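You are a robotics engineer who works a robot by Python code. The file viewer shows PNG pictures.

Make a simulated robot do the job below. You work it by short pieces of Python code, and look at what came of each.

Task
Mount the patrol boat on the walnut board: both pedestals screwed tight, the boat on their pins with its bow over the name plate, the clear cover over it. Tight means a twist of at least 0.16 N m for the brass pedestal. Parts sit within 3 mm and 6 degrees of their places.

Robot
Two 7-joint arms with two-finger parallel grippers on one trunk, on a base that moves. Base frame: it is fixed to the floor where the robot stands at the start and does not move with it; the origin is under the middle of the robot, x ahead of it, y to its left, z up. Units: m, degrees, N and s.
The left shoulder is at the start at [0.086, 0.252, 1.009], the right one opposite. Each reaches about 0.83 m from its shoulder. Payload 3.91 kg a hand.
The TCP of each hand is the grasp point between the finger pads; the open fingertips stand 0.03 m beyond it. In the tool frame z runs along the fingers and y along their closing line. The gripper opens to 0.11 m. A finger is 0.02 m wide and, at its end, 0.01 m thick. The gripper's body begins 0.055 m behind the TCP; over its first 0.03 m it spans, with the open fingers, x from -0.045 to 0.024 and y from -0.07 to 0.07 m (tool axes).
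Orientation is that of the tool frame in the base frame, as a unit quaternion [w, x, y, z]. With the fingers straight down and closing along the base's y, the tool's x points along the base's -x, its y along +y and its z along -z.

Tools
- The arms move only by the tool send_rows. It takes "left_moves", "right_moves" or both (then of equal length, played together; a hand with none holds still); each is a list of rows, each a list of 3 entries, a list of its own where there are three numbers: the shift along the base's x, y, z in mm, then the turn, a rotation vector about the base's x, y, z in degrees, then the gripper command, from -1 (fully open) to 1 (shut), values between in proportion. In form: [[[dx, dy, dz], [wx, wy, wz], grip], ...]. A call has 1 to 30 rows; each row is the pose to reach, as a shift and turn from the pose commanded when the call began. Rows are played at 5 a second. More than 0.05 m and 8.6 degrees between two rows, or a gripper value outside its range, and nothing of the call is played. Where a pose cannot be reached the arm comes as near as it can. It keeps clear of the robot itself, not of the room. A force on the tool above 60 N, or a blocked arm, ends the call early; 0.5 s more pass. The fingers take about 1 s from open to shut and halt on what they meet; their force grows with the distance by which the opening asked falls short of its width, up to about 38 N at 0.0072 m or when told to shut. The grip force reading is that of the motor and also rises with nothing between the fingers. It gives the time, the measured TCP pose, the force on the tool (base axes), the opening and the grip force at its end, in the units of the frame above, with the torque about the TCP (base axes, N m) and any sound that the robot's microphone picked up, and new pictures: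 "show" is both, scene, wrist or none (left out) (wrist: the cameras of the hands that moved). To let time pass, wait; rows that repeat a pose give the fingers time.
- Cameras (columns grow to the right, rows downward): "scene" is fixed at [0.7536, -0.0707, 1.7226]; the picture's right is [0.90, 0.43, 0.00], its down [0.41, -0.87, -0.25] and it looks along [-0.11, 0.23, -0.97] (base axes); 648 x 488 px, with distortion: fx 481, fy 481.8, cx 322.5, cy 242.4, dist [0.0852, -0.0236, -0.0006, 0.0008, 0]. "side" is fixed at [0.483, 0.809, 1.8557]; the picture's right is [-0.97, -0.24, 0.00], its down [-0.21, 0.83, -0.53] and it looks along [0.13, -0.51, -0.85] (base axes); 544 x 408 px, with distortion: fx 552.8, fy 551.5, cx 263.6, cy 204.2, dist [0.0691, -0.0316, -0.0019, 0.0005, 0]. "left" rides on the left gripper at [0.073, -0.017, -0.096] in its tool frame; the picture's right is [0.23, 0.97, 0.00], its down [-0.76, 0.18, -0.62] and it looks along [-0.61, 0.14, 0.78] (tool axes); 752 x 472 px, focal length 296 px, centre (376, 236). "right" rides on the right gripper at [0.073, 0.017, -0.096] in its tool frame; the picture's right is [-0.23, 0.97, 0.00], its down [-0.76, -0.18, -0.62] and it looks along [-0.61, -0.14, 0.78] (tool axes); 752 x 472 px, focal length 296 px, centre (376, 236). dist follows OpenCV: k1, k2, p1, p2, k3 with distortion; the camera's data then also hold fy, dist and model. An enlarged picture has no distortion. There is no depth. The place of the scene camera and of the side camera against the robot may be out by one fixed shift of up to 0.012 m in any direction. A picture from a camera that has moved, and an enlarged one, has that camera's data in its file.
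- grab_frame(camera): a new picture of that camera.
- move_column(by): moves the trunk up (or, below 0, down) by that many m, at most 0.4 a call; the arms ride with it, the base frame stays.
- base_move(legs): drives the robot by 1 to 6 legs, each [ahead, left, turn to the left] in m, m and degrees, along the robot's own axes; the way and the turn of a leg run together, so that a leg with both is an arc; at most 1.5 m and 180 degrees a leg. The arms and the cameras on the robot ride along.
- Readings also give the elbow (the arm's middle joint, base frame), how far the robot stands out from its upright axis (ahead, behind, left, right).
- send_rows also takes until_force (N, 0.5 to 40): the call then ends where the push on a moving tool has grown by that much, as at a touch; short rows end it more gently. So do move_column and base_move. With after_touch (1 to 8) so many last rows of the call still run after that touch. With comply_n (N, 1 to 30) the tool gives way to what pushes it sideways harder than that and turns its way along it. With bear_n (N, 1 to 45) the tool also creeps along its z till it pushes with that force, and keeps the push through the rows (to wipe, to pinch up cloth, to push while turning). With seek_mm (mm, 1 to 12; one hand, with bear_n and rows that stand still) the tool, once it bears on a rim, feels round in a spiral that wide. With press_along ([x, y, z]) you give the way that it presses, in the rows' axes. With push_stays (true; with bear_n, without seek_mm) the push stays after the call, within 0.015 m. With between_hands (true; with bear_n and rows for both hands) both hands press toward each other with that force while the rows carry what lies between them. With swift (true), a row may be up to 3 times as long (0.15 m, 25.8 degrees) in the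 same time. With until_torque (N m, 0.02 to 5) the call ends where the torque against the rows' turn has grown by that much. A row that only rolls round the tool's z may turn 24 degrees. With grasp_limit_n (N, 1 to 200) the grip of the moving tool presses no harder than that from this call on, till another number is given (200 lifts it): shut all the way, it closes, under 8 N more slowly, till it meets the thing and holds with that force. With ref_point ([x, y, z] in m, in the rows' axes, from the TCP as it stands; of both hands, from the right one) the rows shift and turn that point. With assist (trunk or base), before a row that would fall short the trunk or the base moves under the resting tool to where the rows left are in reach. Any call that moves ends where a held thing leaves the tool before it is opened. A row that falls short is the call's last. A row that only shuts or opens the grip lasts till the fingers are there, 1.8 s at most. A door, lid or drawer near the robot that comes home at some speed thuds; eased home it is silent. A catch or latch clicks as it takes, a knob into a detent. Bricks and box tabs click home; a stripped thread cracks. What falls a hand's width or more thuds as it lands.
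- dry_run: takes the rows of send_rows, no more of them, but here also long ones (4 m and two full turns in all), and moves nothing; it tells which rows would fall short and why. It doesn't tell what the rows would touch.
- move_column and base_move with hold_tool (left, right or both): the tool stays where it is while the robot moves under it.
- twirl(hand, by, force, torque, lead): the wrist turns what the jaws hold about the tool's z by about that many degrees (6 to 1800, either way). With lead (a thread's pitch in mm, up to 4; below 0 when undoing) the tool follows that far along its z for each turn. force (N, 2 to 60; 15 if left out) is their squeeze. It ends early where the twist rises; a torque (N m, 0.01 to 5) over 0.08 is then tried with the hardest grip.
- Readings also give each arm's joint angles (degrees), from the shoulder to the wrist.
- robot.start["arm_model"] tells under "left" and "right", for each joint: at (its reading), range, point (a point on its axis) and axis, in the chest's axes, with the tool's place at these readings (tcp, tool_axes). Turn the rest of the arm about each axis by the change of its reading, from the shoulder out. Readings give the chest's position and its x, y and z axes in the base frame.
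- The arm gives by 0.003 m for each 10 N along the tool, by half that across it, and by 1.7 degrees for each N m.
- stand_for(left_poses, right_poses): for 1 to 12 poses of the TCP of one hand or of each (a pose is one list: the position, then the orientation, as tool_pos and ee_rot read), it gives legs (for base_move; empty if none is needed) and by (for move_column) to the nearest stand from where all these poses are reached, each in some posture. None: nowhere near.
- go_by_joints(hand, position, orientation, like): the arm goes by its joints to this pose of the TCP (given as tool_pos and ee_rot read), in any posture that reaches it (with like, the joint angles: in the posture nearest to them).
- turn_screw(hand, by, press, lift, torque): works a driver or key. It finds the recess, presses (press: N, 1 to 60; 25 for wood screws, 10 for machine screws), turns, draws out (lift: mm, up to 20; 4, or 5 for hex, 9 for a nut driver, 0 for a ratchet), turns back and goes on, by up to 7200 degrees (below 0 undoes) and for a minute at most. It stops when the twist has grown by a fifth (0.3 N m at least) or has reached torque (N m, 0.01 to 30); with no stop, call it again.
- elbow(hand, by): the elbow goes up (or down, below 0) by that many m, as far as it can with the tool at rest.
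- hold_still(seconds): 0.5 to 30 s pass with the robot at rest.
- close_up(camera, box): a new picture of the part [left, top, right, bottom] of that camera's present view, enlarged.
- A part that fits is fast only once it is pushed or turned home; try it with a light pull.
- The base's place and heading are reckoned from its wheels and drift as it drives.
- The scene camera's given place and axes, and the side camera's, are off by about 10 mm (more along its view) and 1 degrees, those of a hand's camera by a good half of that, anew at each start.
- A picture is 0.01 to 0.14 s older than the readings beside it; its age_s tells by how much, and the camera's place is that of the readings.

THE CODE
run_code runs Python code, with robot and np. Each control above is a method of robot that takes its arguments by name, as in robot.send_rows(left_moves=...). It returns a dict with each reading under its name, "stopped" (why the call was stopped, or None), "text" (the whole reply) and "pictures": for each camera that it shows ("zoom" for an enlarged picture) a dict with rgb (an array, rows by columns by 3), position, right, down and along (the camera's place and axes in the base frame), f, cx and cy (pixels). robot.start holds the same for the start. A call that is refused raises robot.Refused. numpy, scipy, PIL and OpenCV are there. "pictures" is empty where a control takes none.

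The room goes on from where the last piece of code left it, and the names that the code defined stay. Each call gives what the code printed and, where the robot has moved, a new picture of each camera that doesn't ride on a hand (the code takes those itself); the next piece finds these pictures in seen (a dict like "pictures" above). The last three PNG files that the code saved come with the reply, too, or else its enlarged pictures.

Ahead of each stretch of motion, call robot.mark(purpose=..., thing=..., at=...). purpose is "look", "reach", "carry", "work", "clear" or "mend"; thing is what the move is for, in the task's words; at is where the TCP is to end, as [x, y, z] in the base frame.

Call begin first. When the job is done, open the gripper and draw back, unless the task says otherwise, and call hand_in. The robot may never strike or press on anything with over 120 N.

Request:
begin()

```text
The code runs in /workdir/runs/start0.
time: 0.0
left_tool_pos: [0.3833, 0.3113, 1.0411]
left_ee_rot: [0.0, 0.001, 1.0, 0.0]
left_ft_force: [0.6, 0.1, 0.5]
left_torque: [-0.02, 0.0, 0.03]
left_opening: 0.11
left_gripper_force: 0.1
left_joint angles: [150.4, 64.8, -76.1, 119.5, 119.6, -115.2, 62.7]
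left_elbow: [0.2351, 0.5408, 1.0881]
right_tool_pos: [0.4123, -0.1273, 1.0145]
right_ee_rot: [0.0, -0.001, 1.0, -0.001]
right_ft_force: [-0.5, -0.6, 0.1]
right_torque: [0.0, -0.03, -0.01]
right_opening: 0.1101
right_gripper_force: 0.1
right_joint angles: [133.5, 30.8, -62.9, 113.4, -69.4, 115.2, -91.0]
right_elbow: [0.3811, -0.3997, 1.0682]
trunk travel left (down, up): [-0.268, 0.246]
robot x, y, heading: [-0.0007, 0.0027, -0.0]
stands out: [0.471, 0.32, 0.612, 0.473]
chest position: [0.0692, 0.0003, 1.0206]
chest axes: [[0.8165, 0.0, -0.5773], [0.0, 1.0, 0.0], [0.5773, 0.0, 0.8165]]
at 0 s; pictures: scene, side
```

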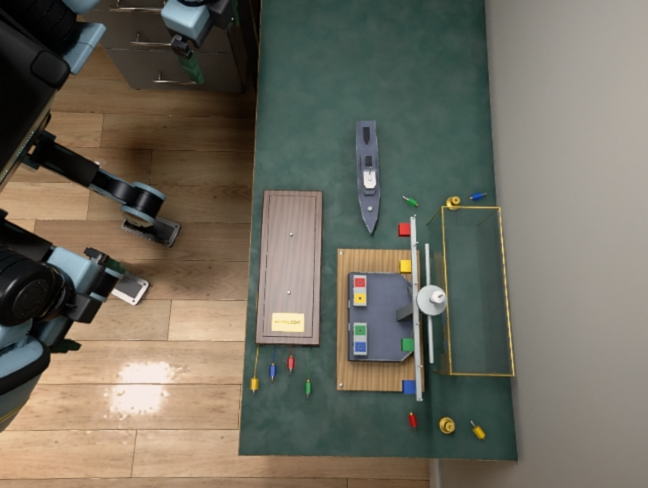

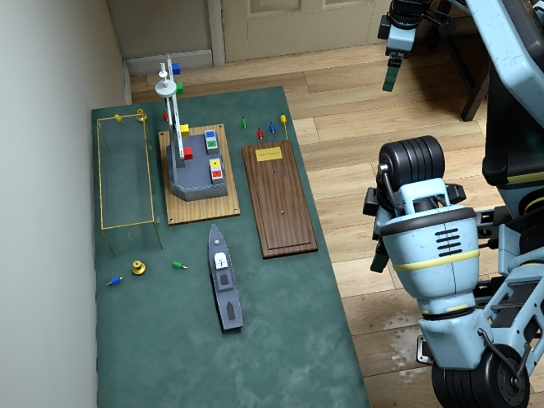

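```python
import numpy as np, cv2, json
from PIL import Image
print(robot.start.keys())
print(robot.start['text'])
print(robot.start['arm_model'])
for k,v in robot.start['pictures'].items():
    print(k,{a:b for a,b in v.items() if a!='rgb'})
r=robot.close_up(camera='scene',box=[230,100,530,470])
print({a:b for a,b in r['pictures']['zoom'].items() if a!='rgb'}, r['pictures']['zoom']['rgb'].shape)
r2=robot.close_up(camera='side',box=[80,40,340,350])
```

```text
dict_keys(['stopped', 'text', 'time', 'left_tool_pos', 'left_ee_rot', 'left_ft_force', 'left_torque', 'left_opening', 'left_gripper_force', 'left_joint angles', 'left_elbow', 'right_tool_pos', 'right_ee_rot', 'right_ft_force', 'right_torque', 'right_opening', 'right_gripper_force', 'right_joint angles', 'right_elbow', 'trunk travel left (down, up)', 'robot x, y, heading', 'stands out', 'chest position', 'chest axes', 'pictures', 'arm_model'])
time: 0.0
left_tool_pos: [0.3833, 0.3113, 1.0411]
left_ee_rot: [0.0, 0.001, 1.0, 0.0]
left_ft_force: [0.6, 0.1, 0.5]
left_torque: [-0.02, 0.0, 0.03]
left_opening: 0.11
left_gripper_force: 0.1
left_joint angles: [150.4, 64.8, -76.1, 119.5, 119.6, -115.2, 62.7]
left_elbow: [0.2351, 0.5408, 1.0881]
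right_tool_pos: [0.4123, -0.1273, 1.0145]
right_ee_rot: [0.0, -0.001, 1.0, -0.001]
right_ft_force: [-0.5, -0.6, 0.1]
right_torque: [0.0, -0.03, -0.01]
right_opening: 0.1101
right_gripper_force: 0.1
right_joint angles: [133.5, 30.8, -62.9, 113.4, -69.4, 115.2, -91.0]
right_elbow: [0.3811, -0.3997, 1.0682]
trunk travel left (down, up): [-0.268, 0.246]
robot x, y, heading: [-0.0007, 0.0027, -0.0]
stands out: [0.471, 0.32, 0.612, 0.473]
chest position: [0.0692, 0.0003, 1.0206]
chest axes: [[0.8165, 0.0, -0.5773], [0.0, 1.0, 0.0], [0.5773, 0.0, 0.8165]]
{'left': {'at': [150.4, 64.85, -76.12, 119.46, 119.65, -115.17, 62.74], 'range': [[-66.0, 170.0], [-23.0, 147.0], [-147.0, 147.0], [2.0, 144.0], [-164.0, 164.0], [-115.0, 115.0], [-172.0, 172.0]], 'point': [[0.02, 0.182, 0.0], [0.02, 0.252, 0.0], [0.041, 0.3424, 0.0369], [0.0966, 0.5409, 0.1495], [0.1146, 0.4793, 0.2298], [0.1341, 0.3113, 0.3524], [0.1658, 0.3113, 0.3074]], 'axis': [[0.0, -1.0, 0.0], [-0.8695, 0.0, 0.494], [-0.21, -0.9052, -0.3696], [0.9513, -0.102, -0.2908], [-0.0931, 0.8045, -0.5866], [-0.7259, -0.4581, -0.513], [-0.5772, 0.0001, 0.8166]], 'slides': [False, False, False, False, False, False, False], 'tcp': [0.2437, 0.3113, 0.1972], 'tool_axes': [[-0.8166, -0.0002, -0.5772], [-0.0001, 1.0, -0.0002], [0.5772, -0.0001, -0.8166]]}, 'right': {'at': [133.51, 30.78, -62.86, 113.44, -69.41, 115.16, -90.98], 'range': [[-66.0, 170.0], [-23.0, 147.0], [-147.0, 147.0], [2.0, 144.0], [-164.0, 164.0], [-115.0, 115.0], [-172.0, 172.0]], 'point': [[0.02, -0.182, 0.0], [0.02, -0.252, 0.0], [0.0822, -0.3031, 0.0591], [0.2279, -0.3994, 0.2162], [0.2223, -0.3154, 0.2751], [0.1737, -0.1263, 0.3495], [0.2054, -0.1263, 0.3046]], 'axis': [[0.0, -1.0, 0.0], [0.6884, 0.0, -0.7253], [0.6231, -0.5117, 0.5915], [-0.7819, -0.392, 0.4847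], [-0.233, 0.905, 0.356], [-0.8162, 0.0171, -0.5775], [0.5775, 0.0, -0.8164]], 'slides': [False, False, False, False, False, False, False], 'tcp': [0.2834, -0.1263, 0.1944], 'tool_axes': [[-0.8164, 0.0, -0.5775], [0.0, 1.0, 0.0], [0.5775, 0.0, -0.8164]]}}
scene {'position': array([ 0.7536, -0.0707,  1.7226]), 'right': array([0.9038, 0.428 , 0.    ]), 'down': array([ 0.414 , -0.8743, -0.2534]), 'along': array([-0.1085,  0.2291, -0.9674]), 'f': 481.0, 'cx': 322.5, 'cy': 242.4, 'fy': 481.8, 'dist': array([ 0.0852, -0.0236, -0.0006,  0.0008,  0.    ]), 'model': 'radial', 'age_s': 0.09}
right {'position': array([ 0.3402, -0.109 ,  1.1118]), 'right': array([2.256e-01, 9.742e-01, 3.000e-04]), 'down': array([ 0.7615, -0.1765,  0.6237]), 'along': array([ 0.6077, -0.1404, -0.7817]), 'f': 295.8, 'cx': 376.0, 'cy': 236.0, 'age_s': 0.119}
left {'position': array([0.3096, 0.2946, 1.1371]), 'right': array([-0.227 ,  0.9739,  0.0013]), 'down': array([0.7617, 0.1768, 0.6233]), 'along': array([ 0.6068,  0.1425, -0.782 ]), 'f': 295.8, 'cx': 376.0, 'cy': 236.0, 'age_s': 0.098}
side {'position': array([0.483 , 0.809 , 1.8557]), 'right': array([-0.9703, -0.2419,  0.    ]), 'down': array([-0.2058,  0.8256, -0.5253]), 'along': array([ 0.1271, -0.5097, -0.8509]), 'f': 552.8, 'cx': 263.6, 'cy': 204.2, 'fy': 551.5, 'dist': array([ 0.0691, -0.0316, -0.0019,  0.0005,  0.    ]), 'model': 'radial', 'age_s': 0.117}
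{'position': array([ 0.7536, -0.0707,  1.7226]), 'right': array([0.9038, 0.428 , 0.    ]), 'down': array([ 0.414 , -0.8743, -0.2534]), 'along': array([-0.1085,  0.2291, -0.9674]), 'f': 643.9, 'cx': 248.9, 'cy': 188.5, 'age_s': 0.09} (488, 648, 3)
at 0 s; pictures: 002_zoom.png, 003_zoom.png
```

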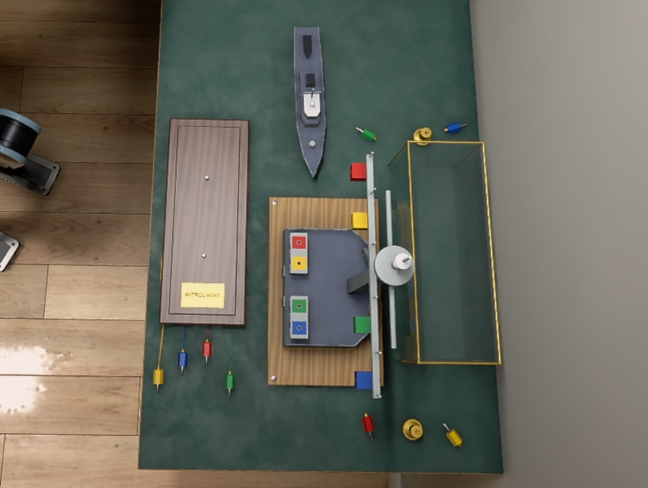

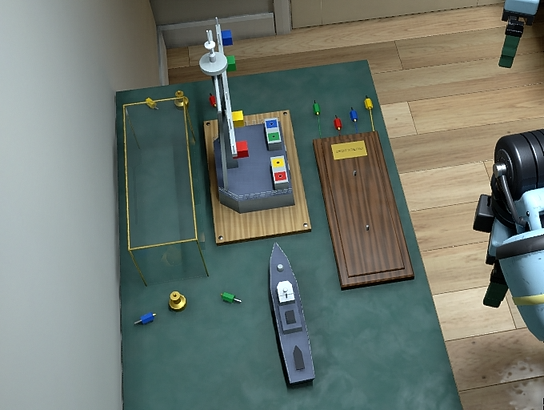

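```python
Z={}
def zoom(cam,box,name=None,scale=2):
    r=robot.close_up(camera=cam,box=box)
    p=r['pictures']['zoom']
    if name:
        Z[name]=p
        im=Image.fromarray(p['rgb']); 
        if scale!=1: im=im.resize((im.width*scale,im.height*scale),Image.LANCZOS)
        im.save(name+'.png')
    return p
zoom('scene',[245,180,345,355],'s_board')
zoom('side',[230,130,330,265],'d_board')
zoom('scene',[420,400,500,460],'s_ped2')
```

```text
at 0 s; pictures: s_board.png, d_board.png, s_ped2.png
```

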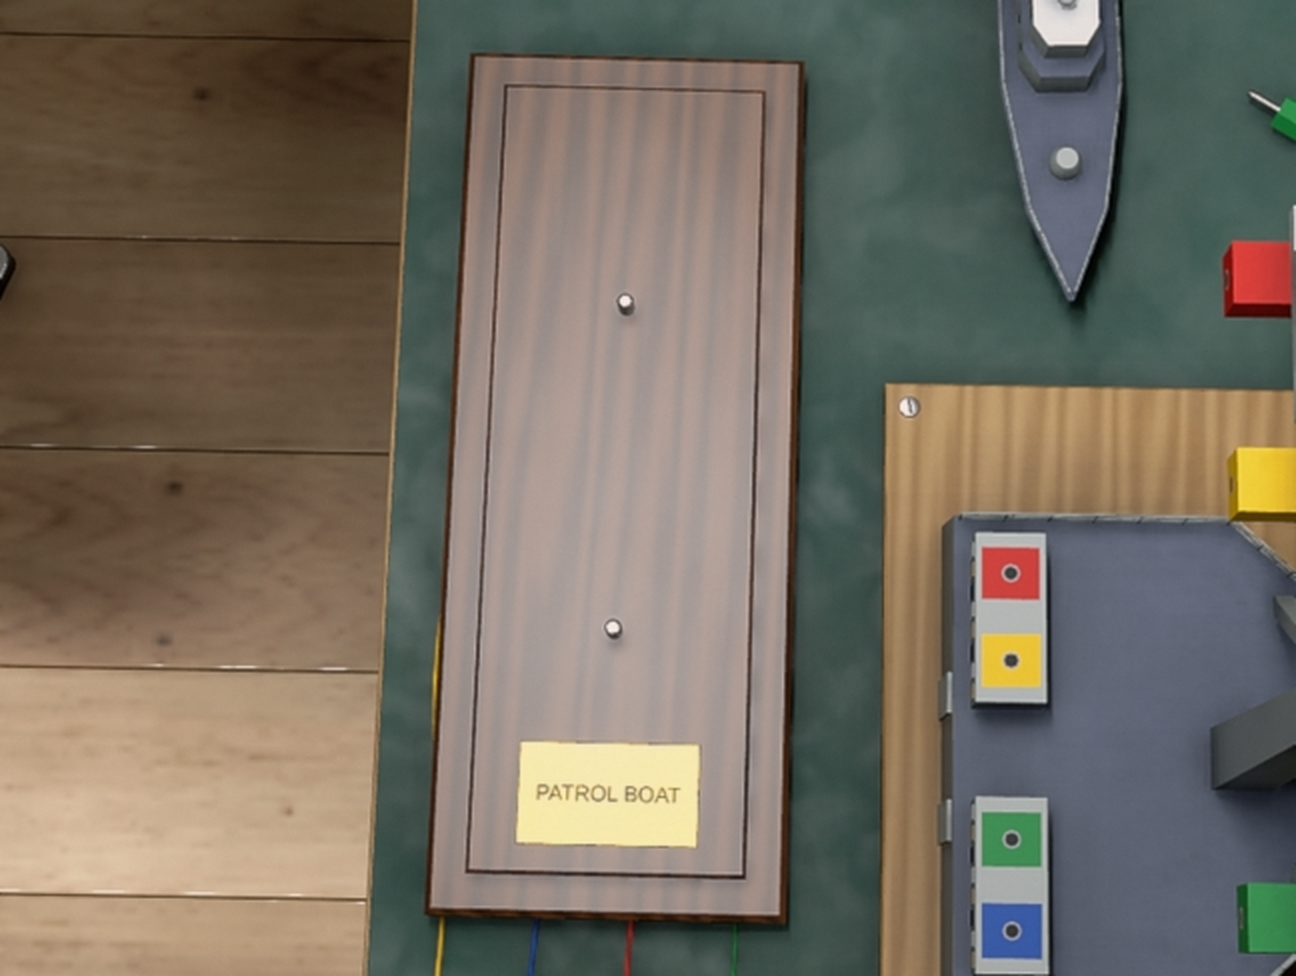

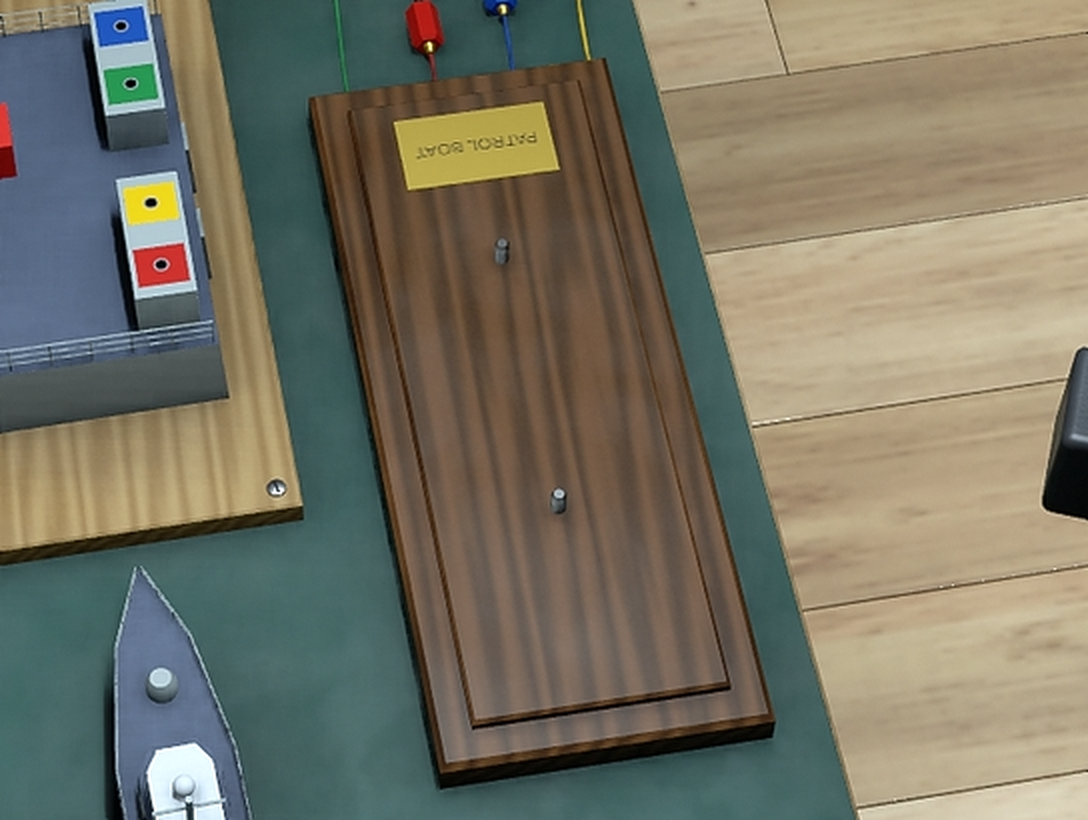

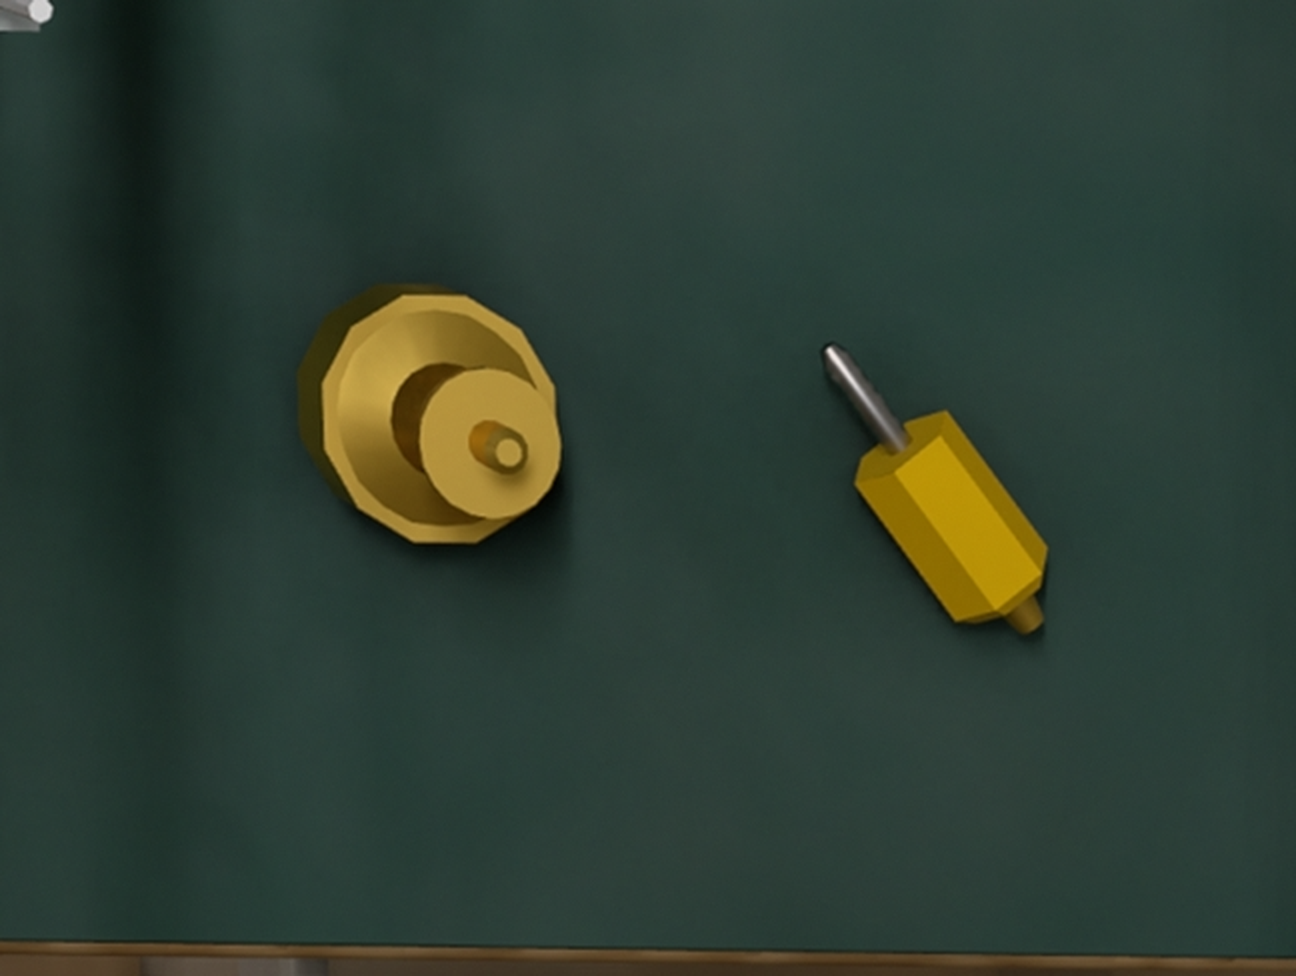

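```python
zoom('scene',[420,175,500,235],'s_ped1')
zoom('side',[105,245,175,295],'d_ped1')
zoom('side',[105,90,175,140],'d_ped2')
```

```text
at 0 s; pictures: s_ped1.png, d_ped1.png, d_ped2.png
```

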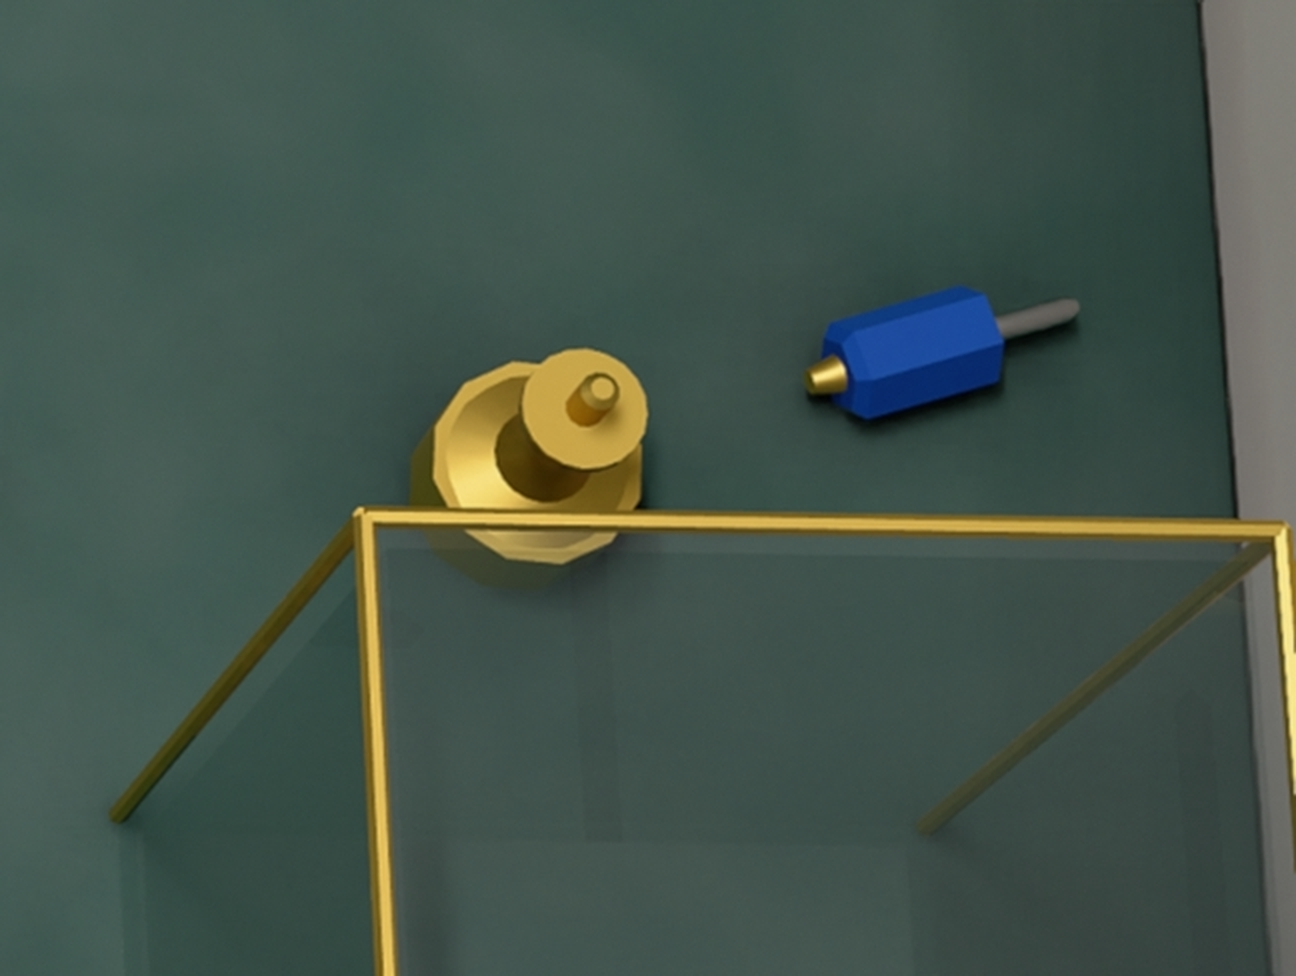

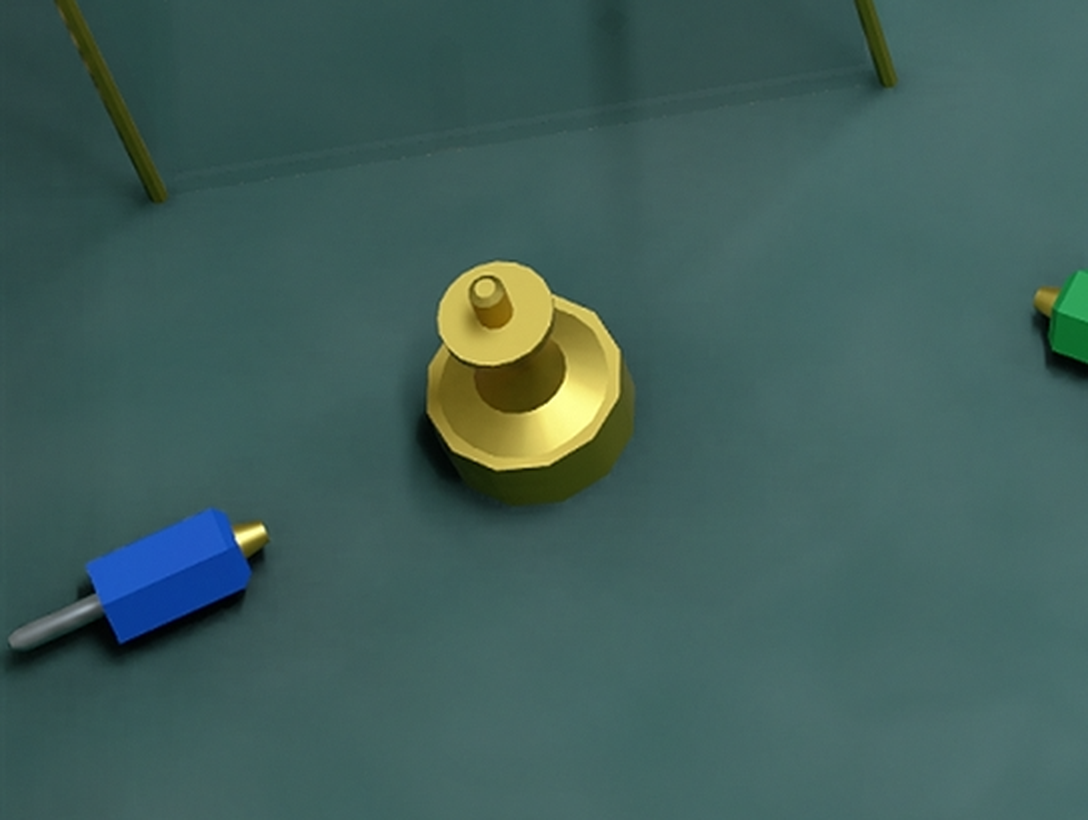

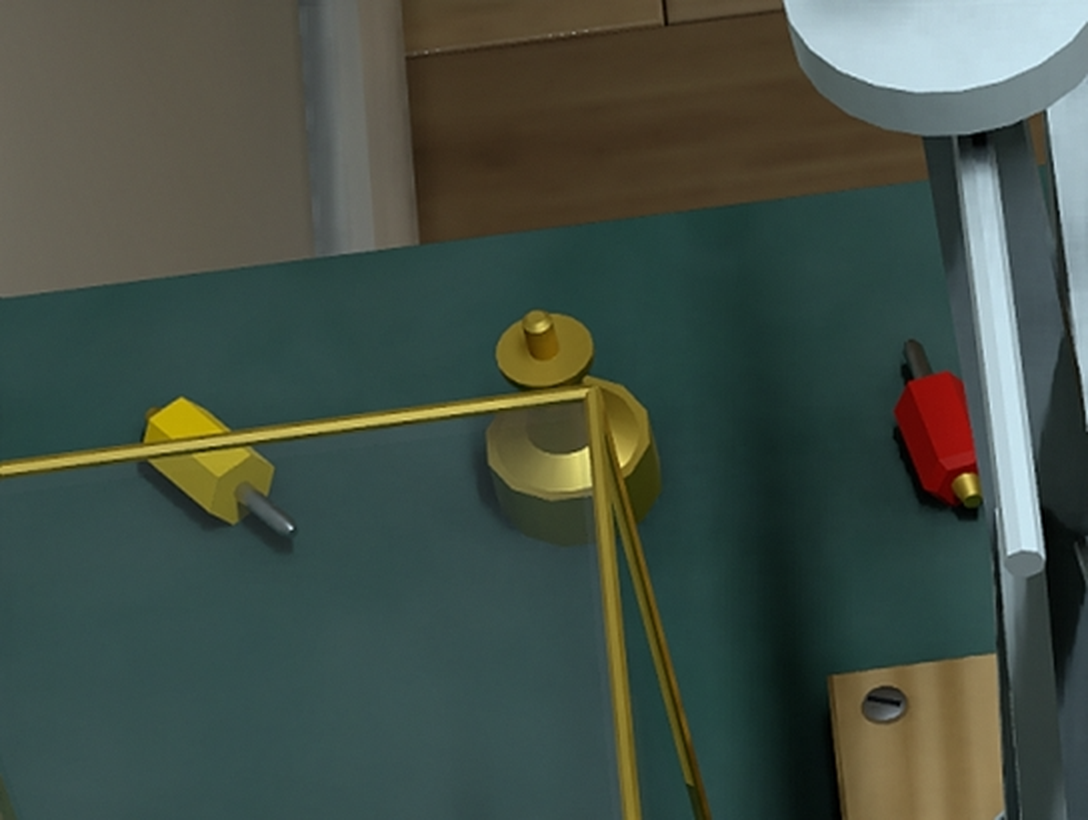

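```python
zoom('scene',[320,112,420,242],'s_boat')
zoom('side',[180,218,270,340],'d_boat')
zoom('side',[80,90,200,270],'d_cover')
```

```text
at 0 s; pictures: s_boat.png, d_boat.png, d_cover.png
```

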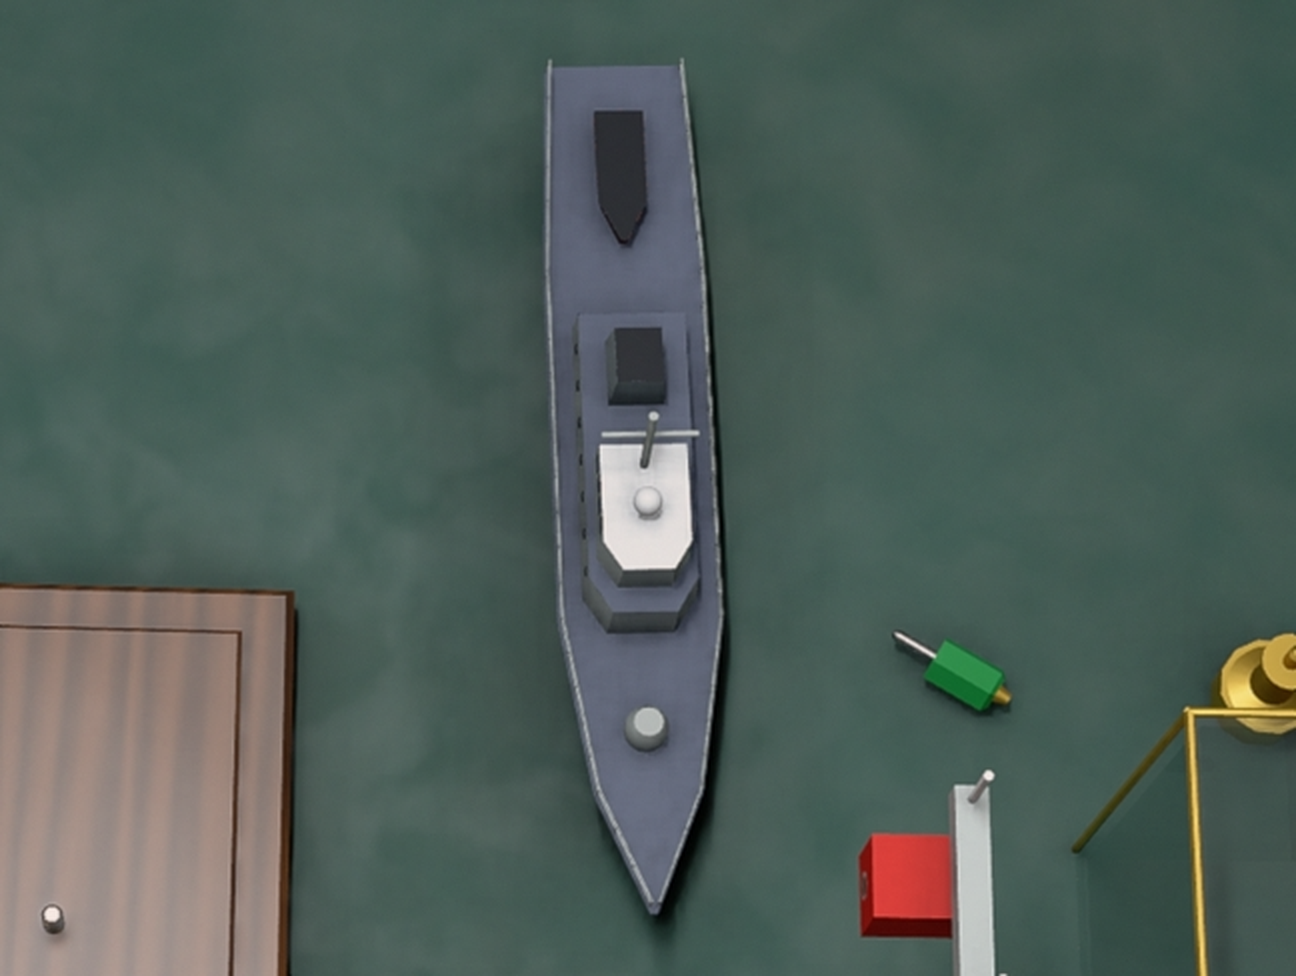

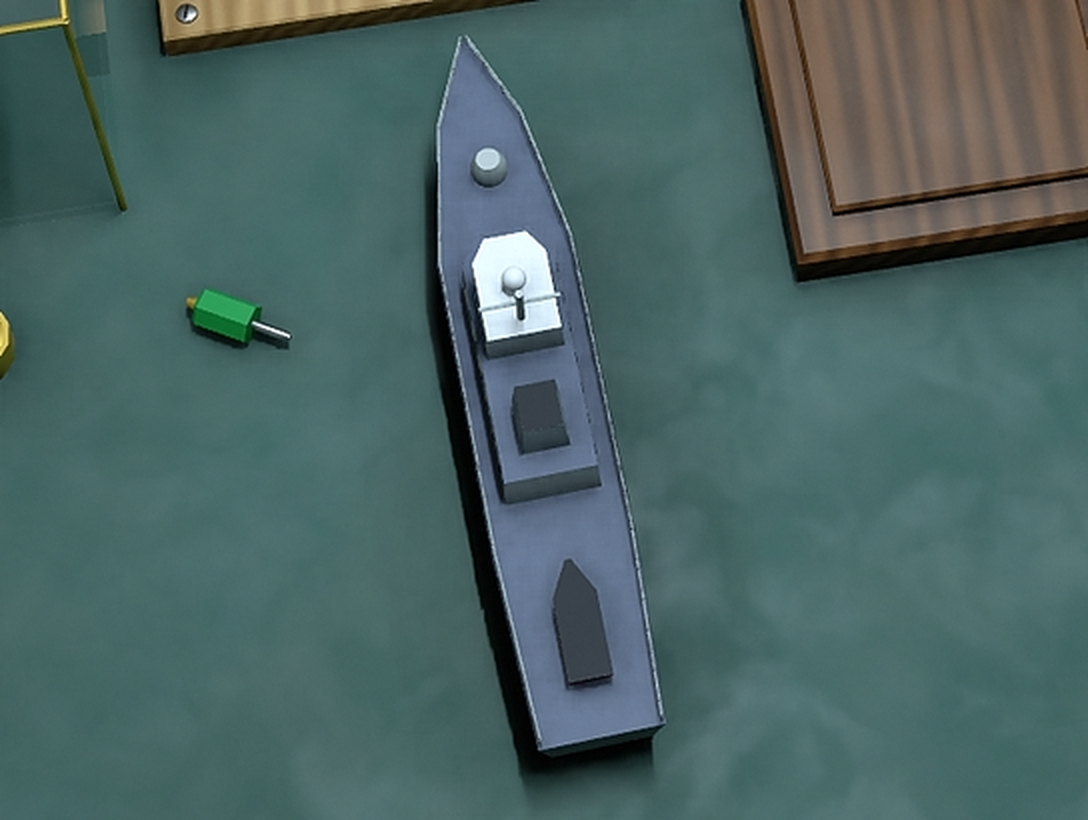

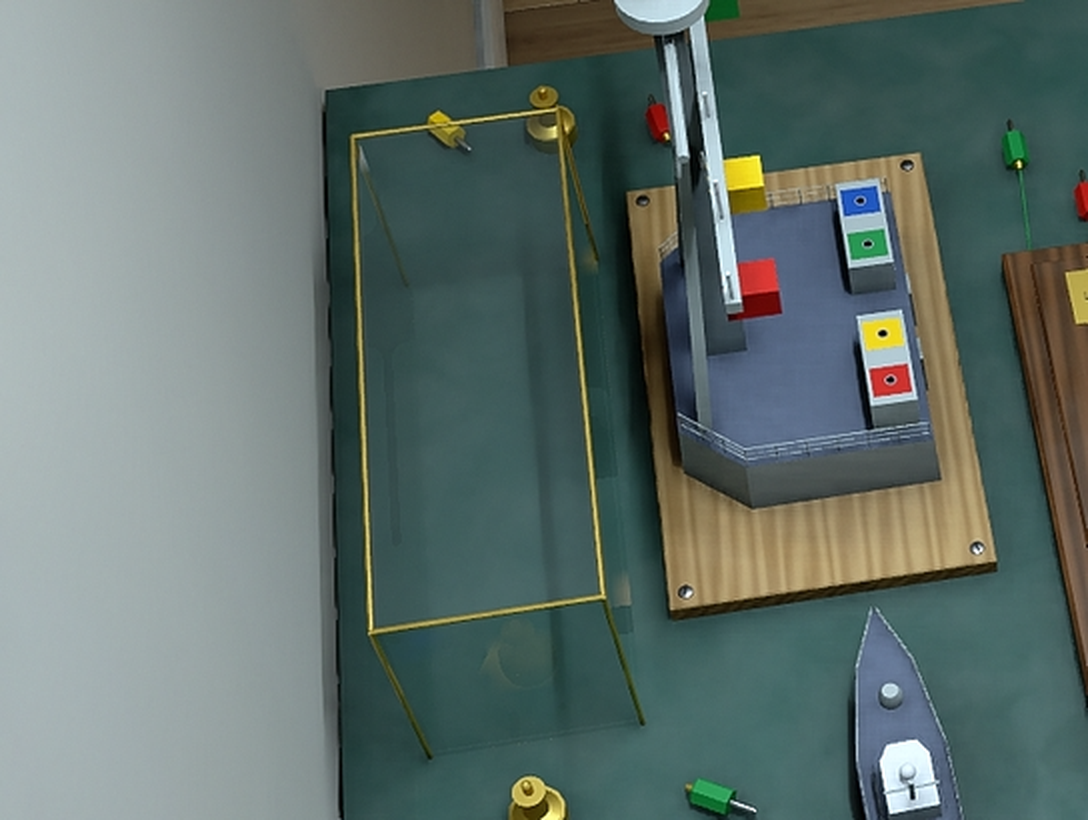

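```python
np.set_printoptions(precision=4,suppress=True,linewidth=150)
def ray(p,u,v):
    if 'dist' in p and p.get('dist') is not None:
        K=np.array([[p['f'],0,p['cx']],[0,p.get('fy',p['f']),p['cy']],[0,0,1]])
        x,y=cv2.undistortPoints(np.array([[[u,v]]],float),K,np.array(p['dist']))[0,0]
    else:
        x=(u-p['cx'])/p['f']; y=(v-p['cy'])/p.get('fy',p['f'])
    d=np.array(p['along'])+x*np.array(p['right'])+y*np.array(p['down'])
    return np.array(p['position'],float), d/np.linalg.norm(d)
def zr(name,u,v,s=2):
    return ray(Z[name],(u+0.5)/s-0.5,(v+0.5)/s-0.5)
def tri(*rays):
    A=np.zeros((3,3));b=np.zeros(3)
    for o,d in rays:
        M=np.eye(3)-np.outer(d,d);A+=M;b+=M@o
    P=np.linalg.solve(A,b)
    return P,[float(np.linalg.norm(np.cross(P-o,d))) for o,d in rays]
def onz(r,z):
    o,d=r; return o+d*(z-o[2])/d[2]
def proj(p,P):
    q=np.array(P)-p['position']
    x=q@p['right']/(q@p['along']); y=q@p['down']/(q@p['along'])
    if p.get('dist') is not None:
        k1,k2,p1,p2,k3=p['dist']; r2=x*x+y*y; f=1+k1*r2+k2*r2*r2
        x,y=x*f+2*p1*x*y+p2*(r2+2*x*x), y*f+p1*(r2+2*y*y)+2*p2*x*y
    return np.array([p['cx']+p['f']*x,p['cy']+p.get('fy',p['f'])*y])
for k in Z: print(k,Z[k]['f'],Z[k]['cx'],Z[k]['cy'])
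pairs={
'studA':(('s_board',625,301),('d_board',559,494)),
'studB':(('s_board',613,628),('d_board',502,244)),
'b1':(('s_board',472,55),('d_board',775,722)),
'b2':(('s_board',804,62),('d_board',440,772)),
'b3':(('s_board',787,924),('d_board',309,98)),
'b4':(('s_board',426,914),('d_board',606,59)),
'i1':(('s_board',506,86),('d_board',729,683)),
'i2':(('s_board',765,91),('d_board',473,722)),
'i3':(('s_board',745,877),('d_board',349,111)),
'i4':(('s_board',467,871),('d_board',581,80)),
'pl1':(('s_board',521,742),('d_board',560,169)),
'pl2':(('s_board',700,745),('d_board',408,190)),
'pl3':(('s_board',696,848),('d_board',394,121)),
'pl4':(('s_board',516,843),('d_board',543,102)),
'ped1tip':(('s_ped1',602,388),('d_ped1',485,289)),
'ped1disc':(('s_ped1',585,408),('d_ped1',495,313)),
'ped2tip':(('s_ped2',508,454),('d_ped2',537,319)),
'ped2disc':(('s_ped2',490,444),('d_ped2',544,350)),
'bow':(('s_boat',654,912),('d_boat',464,37)),
'stern1':(('s_boat',550,66),('d_boat',664,723)),
'stern2':(('s_boat',683,66),('d_boat',540,750)),
'mast':(('s_boat',653,416),('d_boat',519,296)),
'dome':(('s_boat',648,500),('d_boat',514,279)),
'gun':(('s_boat',648,721),('d_boat',488,159)),
'c1':(('s_ped1',362,514),('d_cover',604,597)),
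'c2':(('s_ped1',1282,529),('d_cover',372,633)),
'c1b':(('s_ped1',116,820),('d_cover',643,724)),
'c2b':(('s_ped1',924,830),('d_cover',430,757)),
}
T={}
for k,(a,b) in pairs.items():
    T[k],e=tri(zr(*a),zr(*b)); print(k,T[k],np.round(e,4))
for c in ('left','right'):
    p=robot.grab_frame(camera=c)['pictures'][c]; Z[c+'0']=p; Image.fromarray(p['rgb']).resize((1504,944),Image.LANCZOS).save(c+'0.png')
zoom('scene',[380,190,540,410],'s_cover')
```

```text
s_board 1347.2 400.7 174.1
d_board 1675.8 222.4 224.9
s_ped2 3970.9 -789.2 -1274.5
s_ped1 3932.3 -789.5 546.7
d_ped1 4328.3 1235.7 -310.5
d_ped2 4333.4 1235.3 900.9
s_boat 1819.4 145.1 489.0
d_boat 1856.6 401.3 -46.5
d_cover 1259.1 551.7 259.4
studA [0.5891 0.1515 0.7518] [0.0126 0.0126]
studB [0.6387 0.0397 0.7473] [0.0122 0.0122]
b1 [0.4893 0.2187 0.7363] [0.0135 0.0135]
b2 [0.6064 0.271  0.7373] [0.0125 0.0125]
b3 [ 0.7397 -0.028   0.7254] [0.0112 0.0112]
b4 [ 0.6212 -0.0802  0.7262] [0.0125 0.0125]
i1 [0.509  0.2109 0.7438] [0.0135 0.0135]
i2 [0.5989 0.2514 0.7443] [0.0123 0.0123]
i3 [ 0.7194 -0.0197  0.7336] [0.0116 0.0116]
i4 [ 0.6284 -0.0604  0.7337] [0.0121 0.0121]
pl1 [ 0.6258 -0.0108  0.7365] [0.0124 0.0124]
pl2 [0.6845 0.0158 0.7367] [0.0118 0.0118]
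pl3 [ 0.6993 -0.018   0.7356] [0.0118 0.0118]
pl4 [ 0.6405 -0.0439  0.7355] [0.0126 0.0126]
ped1tip [0.8688 0.3649 0.7648] [0.0092 0.0092]
ped1disc [0.8688 0.3649 0.7571] [0.0093 0.0093]
ped2tip [ 1.0234 -0.0582  0.7511] [0.009 0.009]
ped2disc [ 1.0233 -0.058   0.7436] [0.0092 0.0092]
bow [0.7377 0.2231 0.7513] [0.0107 0.0107]
stern1 [0.6065 0.4432 0.7593] [0.0112 0.0112]
stern2 [0.6413 0.4605 0.7583] [0.0109 0.0109]
mast [0.6818 0.3357 0.8033] [0.0105 0.0105]
dome [0.689  0.3212 0.7829] [0.0106 0.0106]
gun [0.7142 0.2705 0.76  ] [0.0109 0.0109]
c1 [0.839  0.3004 0.8476] [0.0083 0.0083]
c2 [0.9362 0.3447 0.8476] [0.0072 0.0072]
c1b [0.8386 0.3007 0.7203] [0.0103 0.0103]
c2b [0.9356 0.3451 0.7213] [0.0098 0.0098]
at 0 s; pictures: left0.png, right0.png, s_cover.png
```

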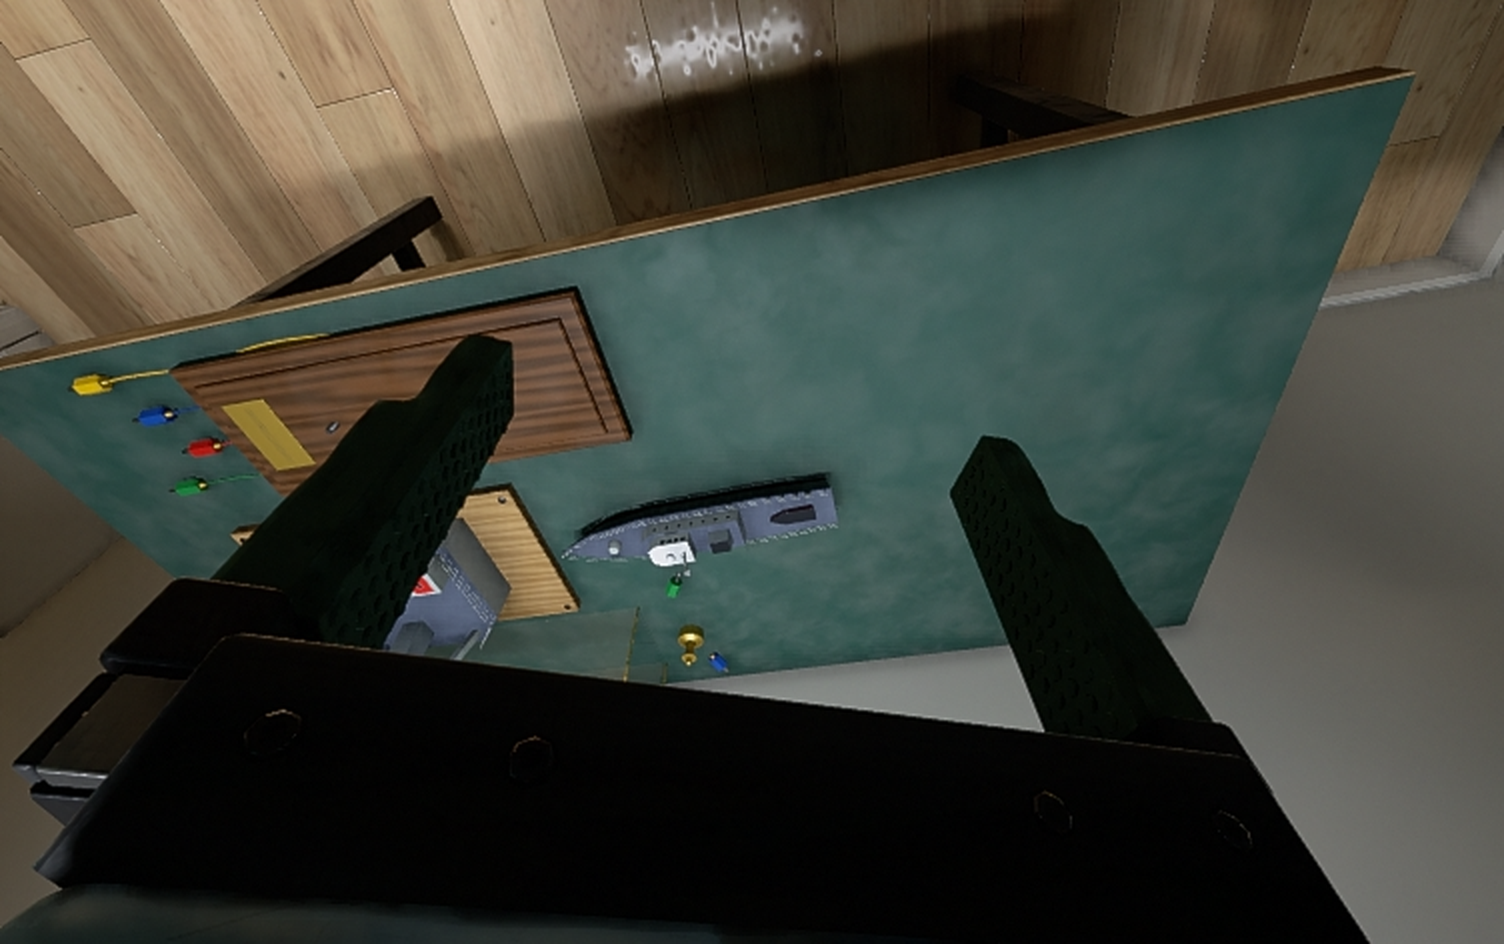

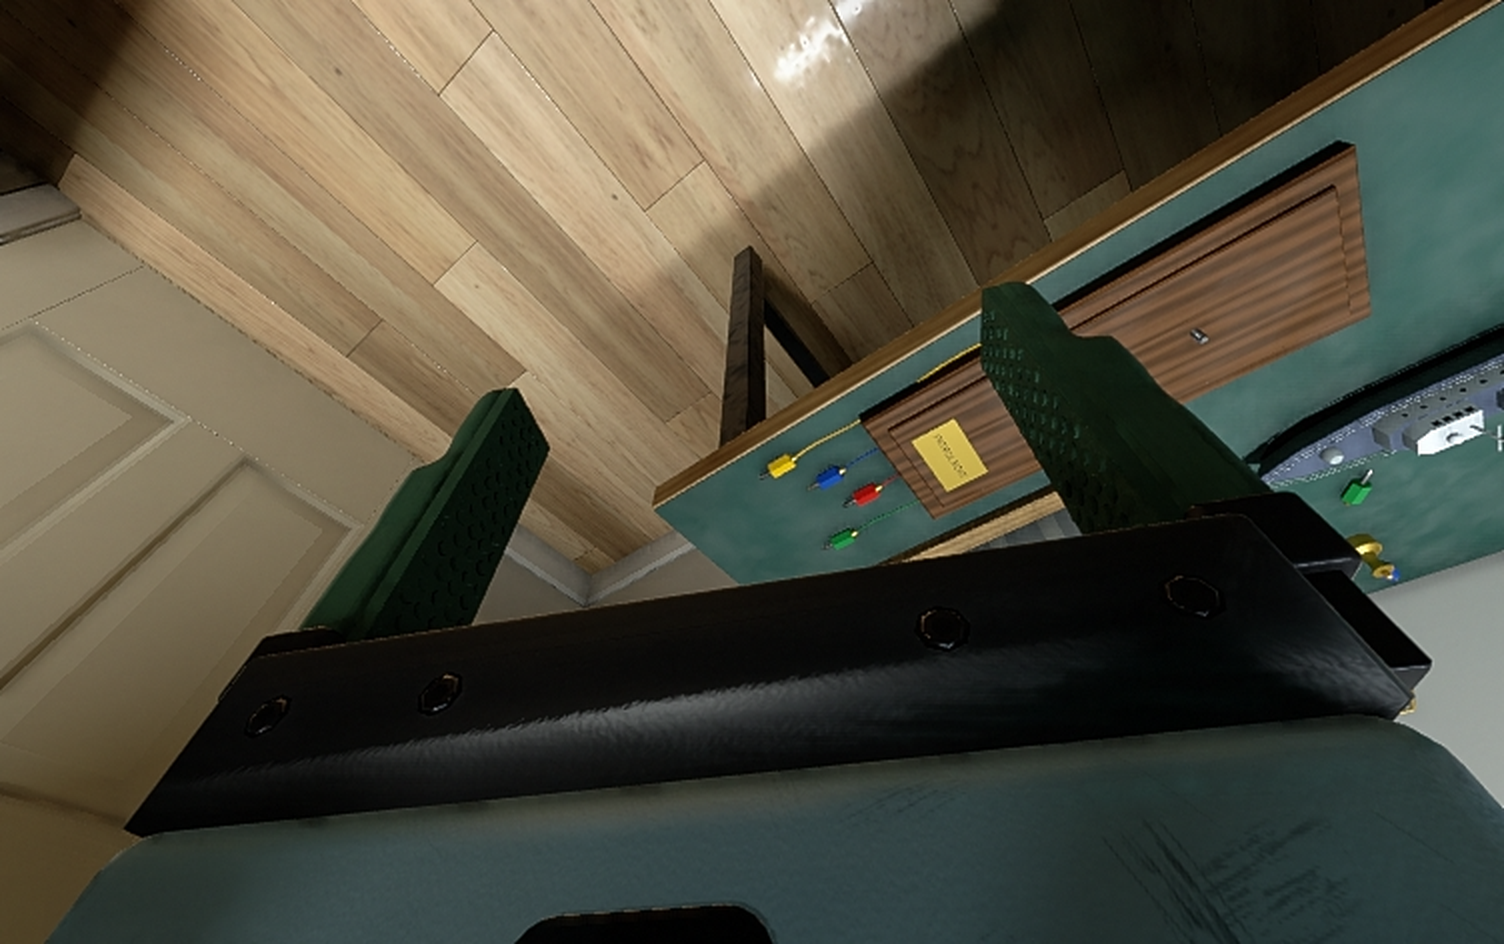

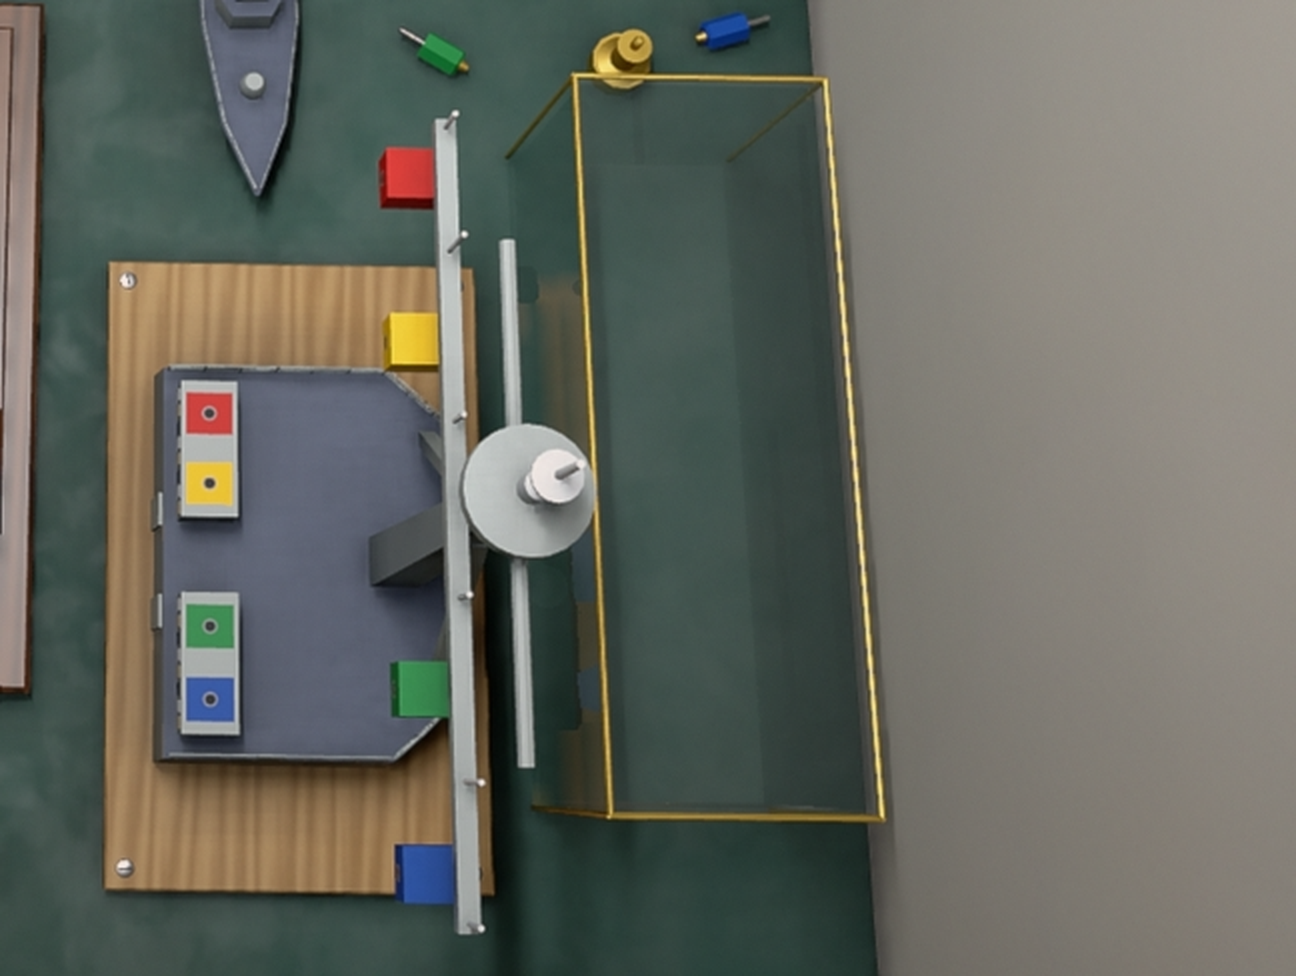

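```python
zoom('left',[70,130,330,260],'l0_board')
zoom('left',[270,220,430,350],'l0_boat')
zoom('right',[560,60,752,300],'r0_a')
```

```text
at 0 s; pictures: l0_board.png, l0_boat.png, r0_a.png
```

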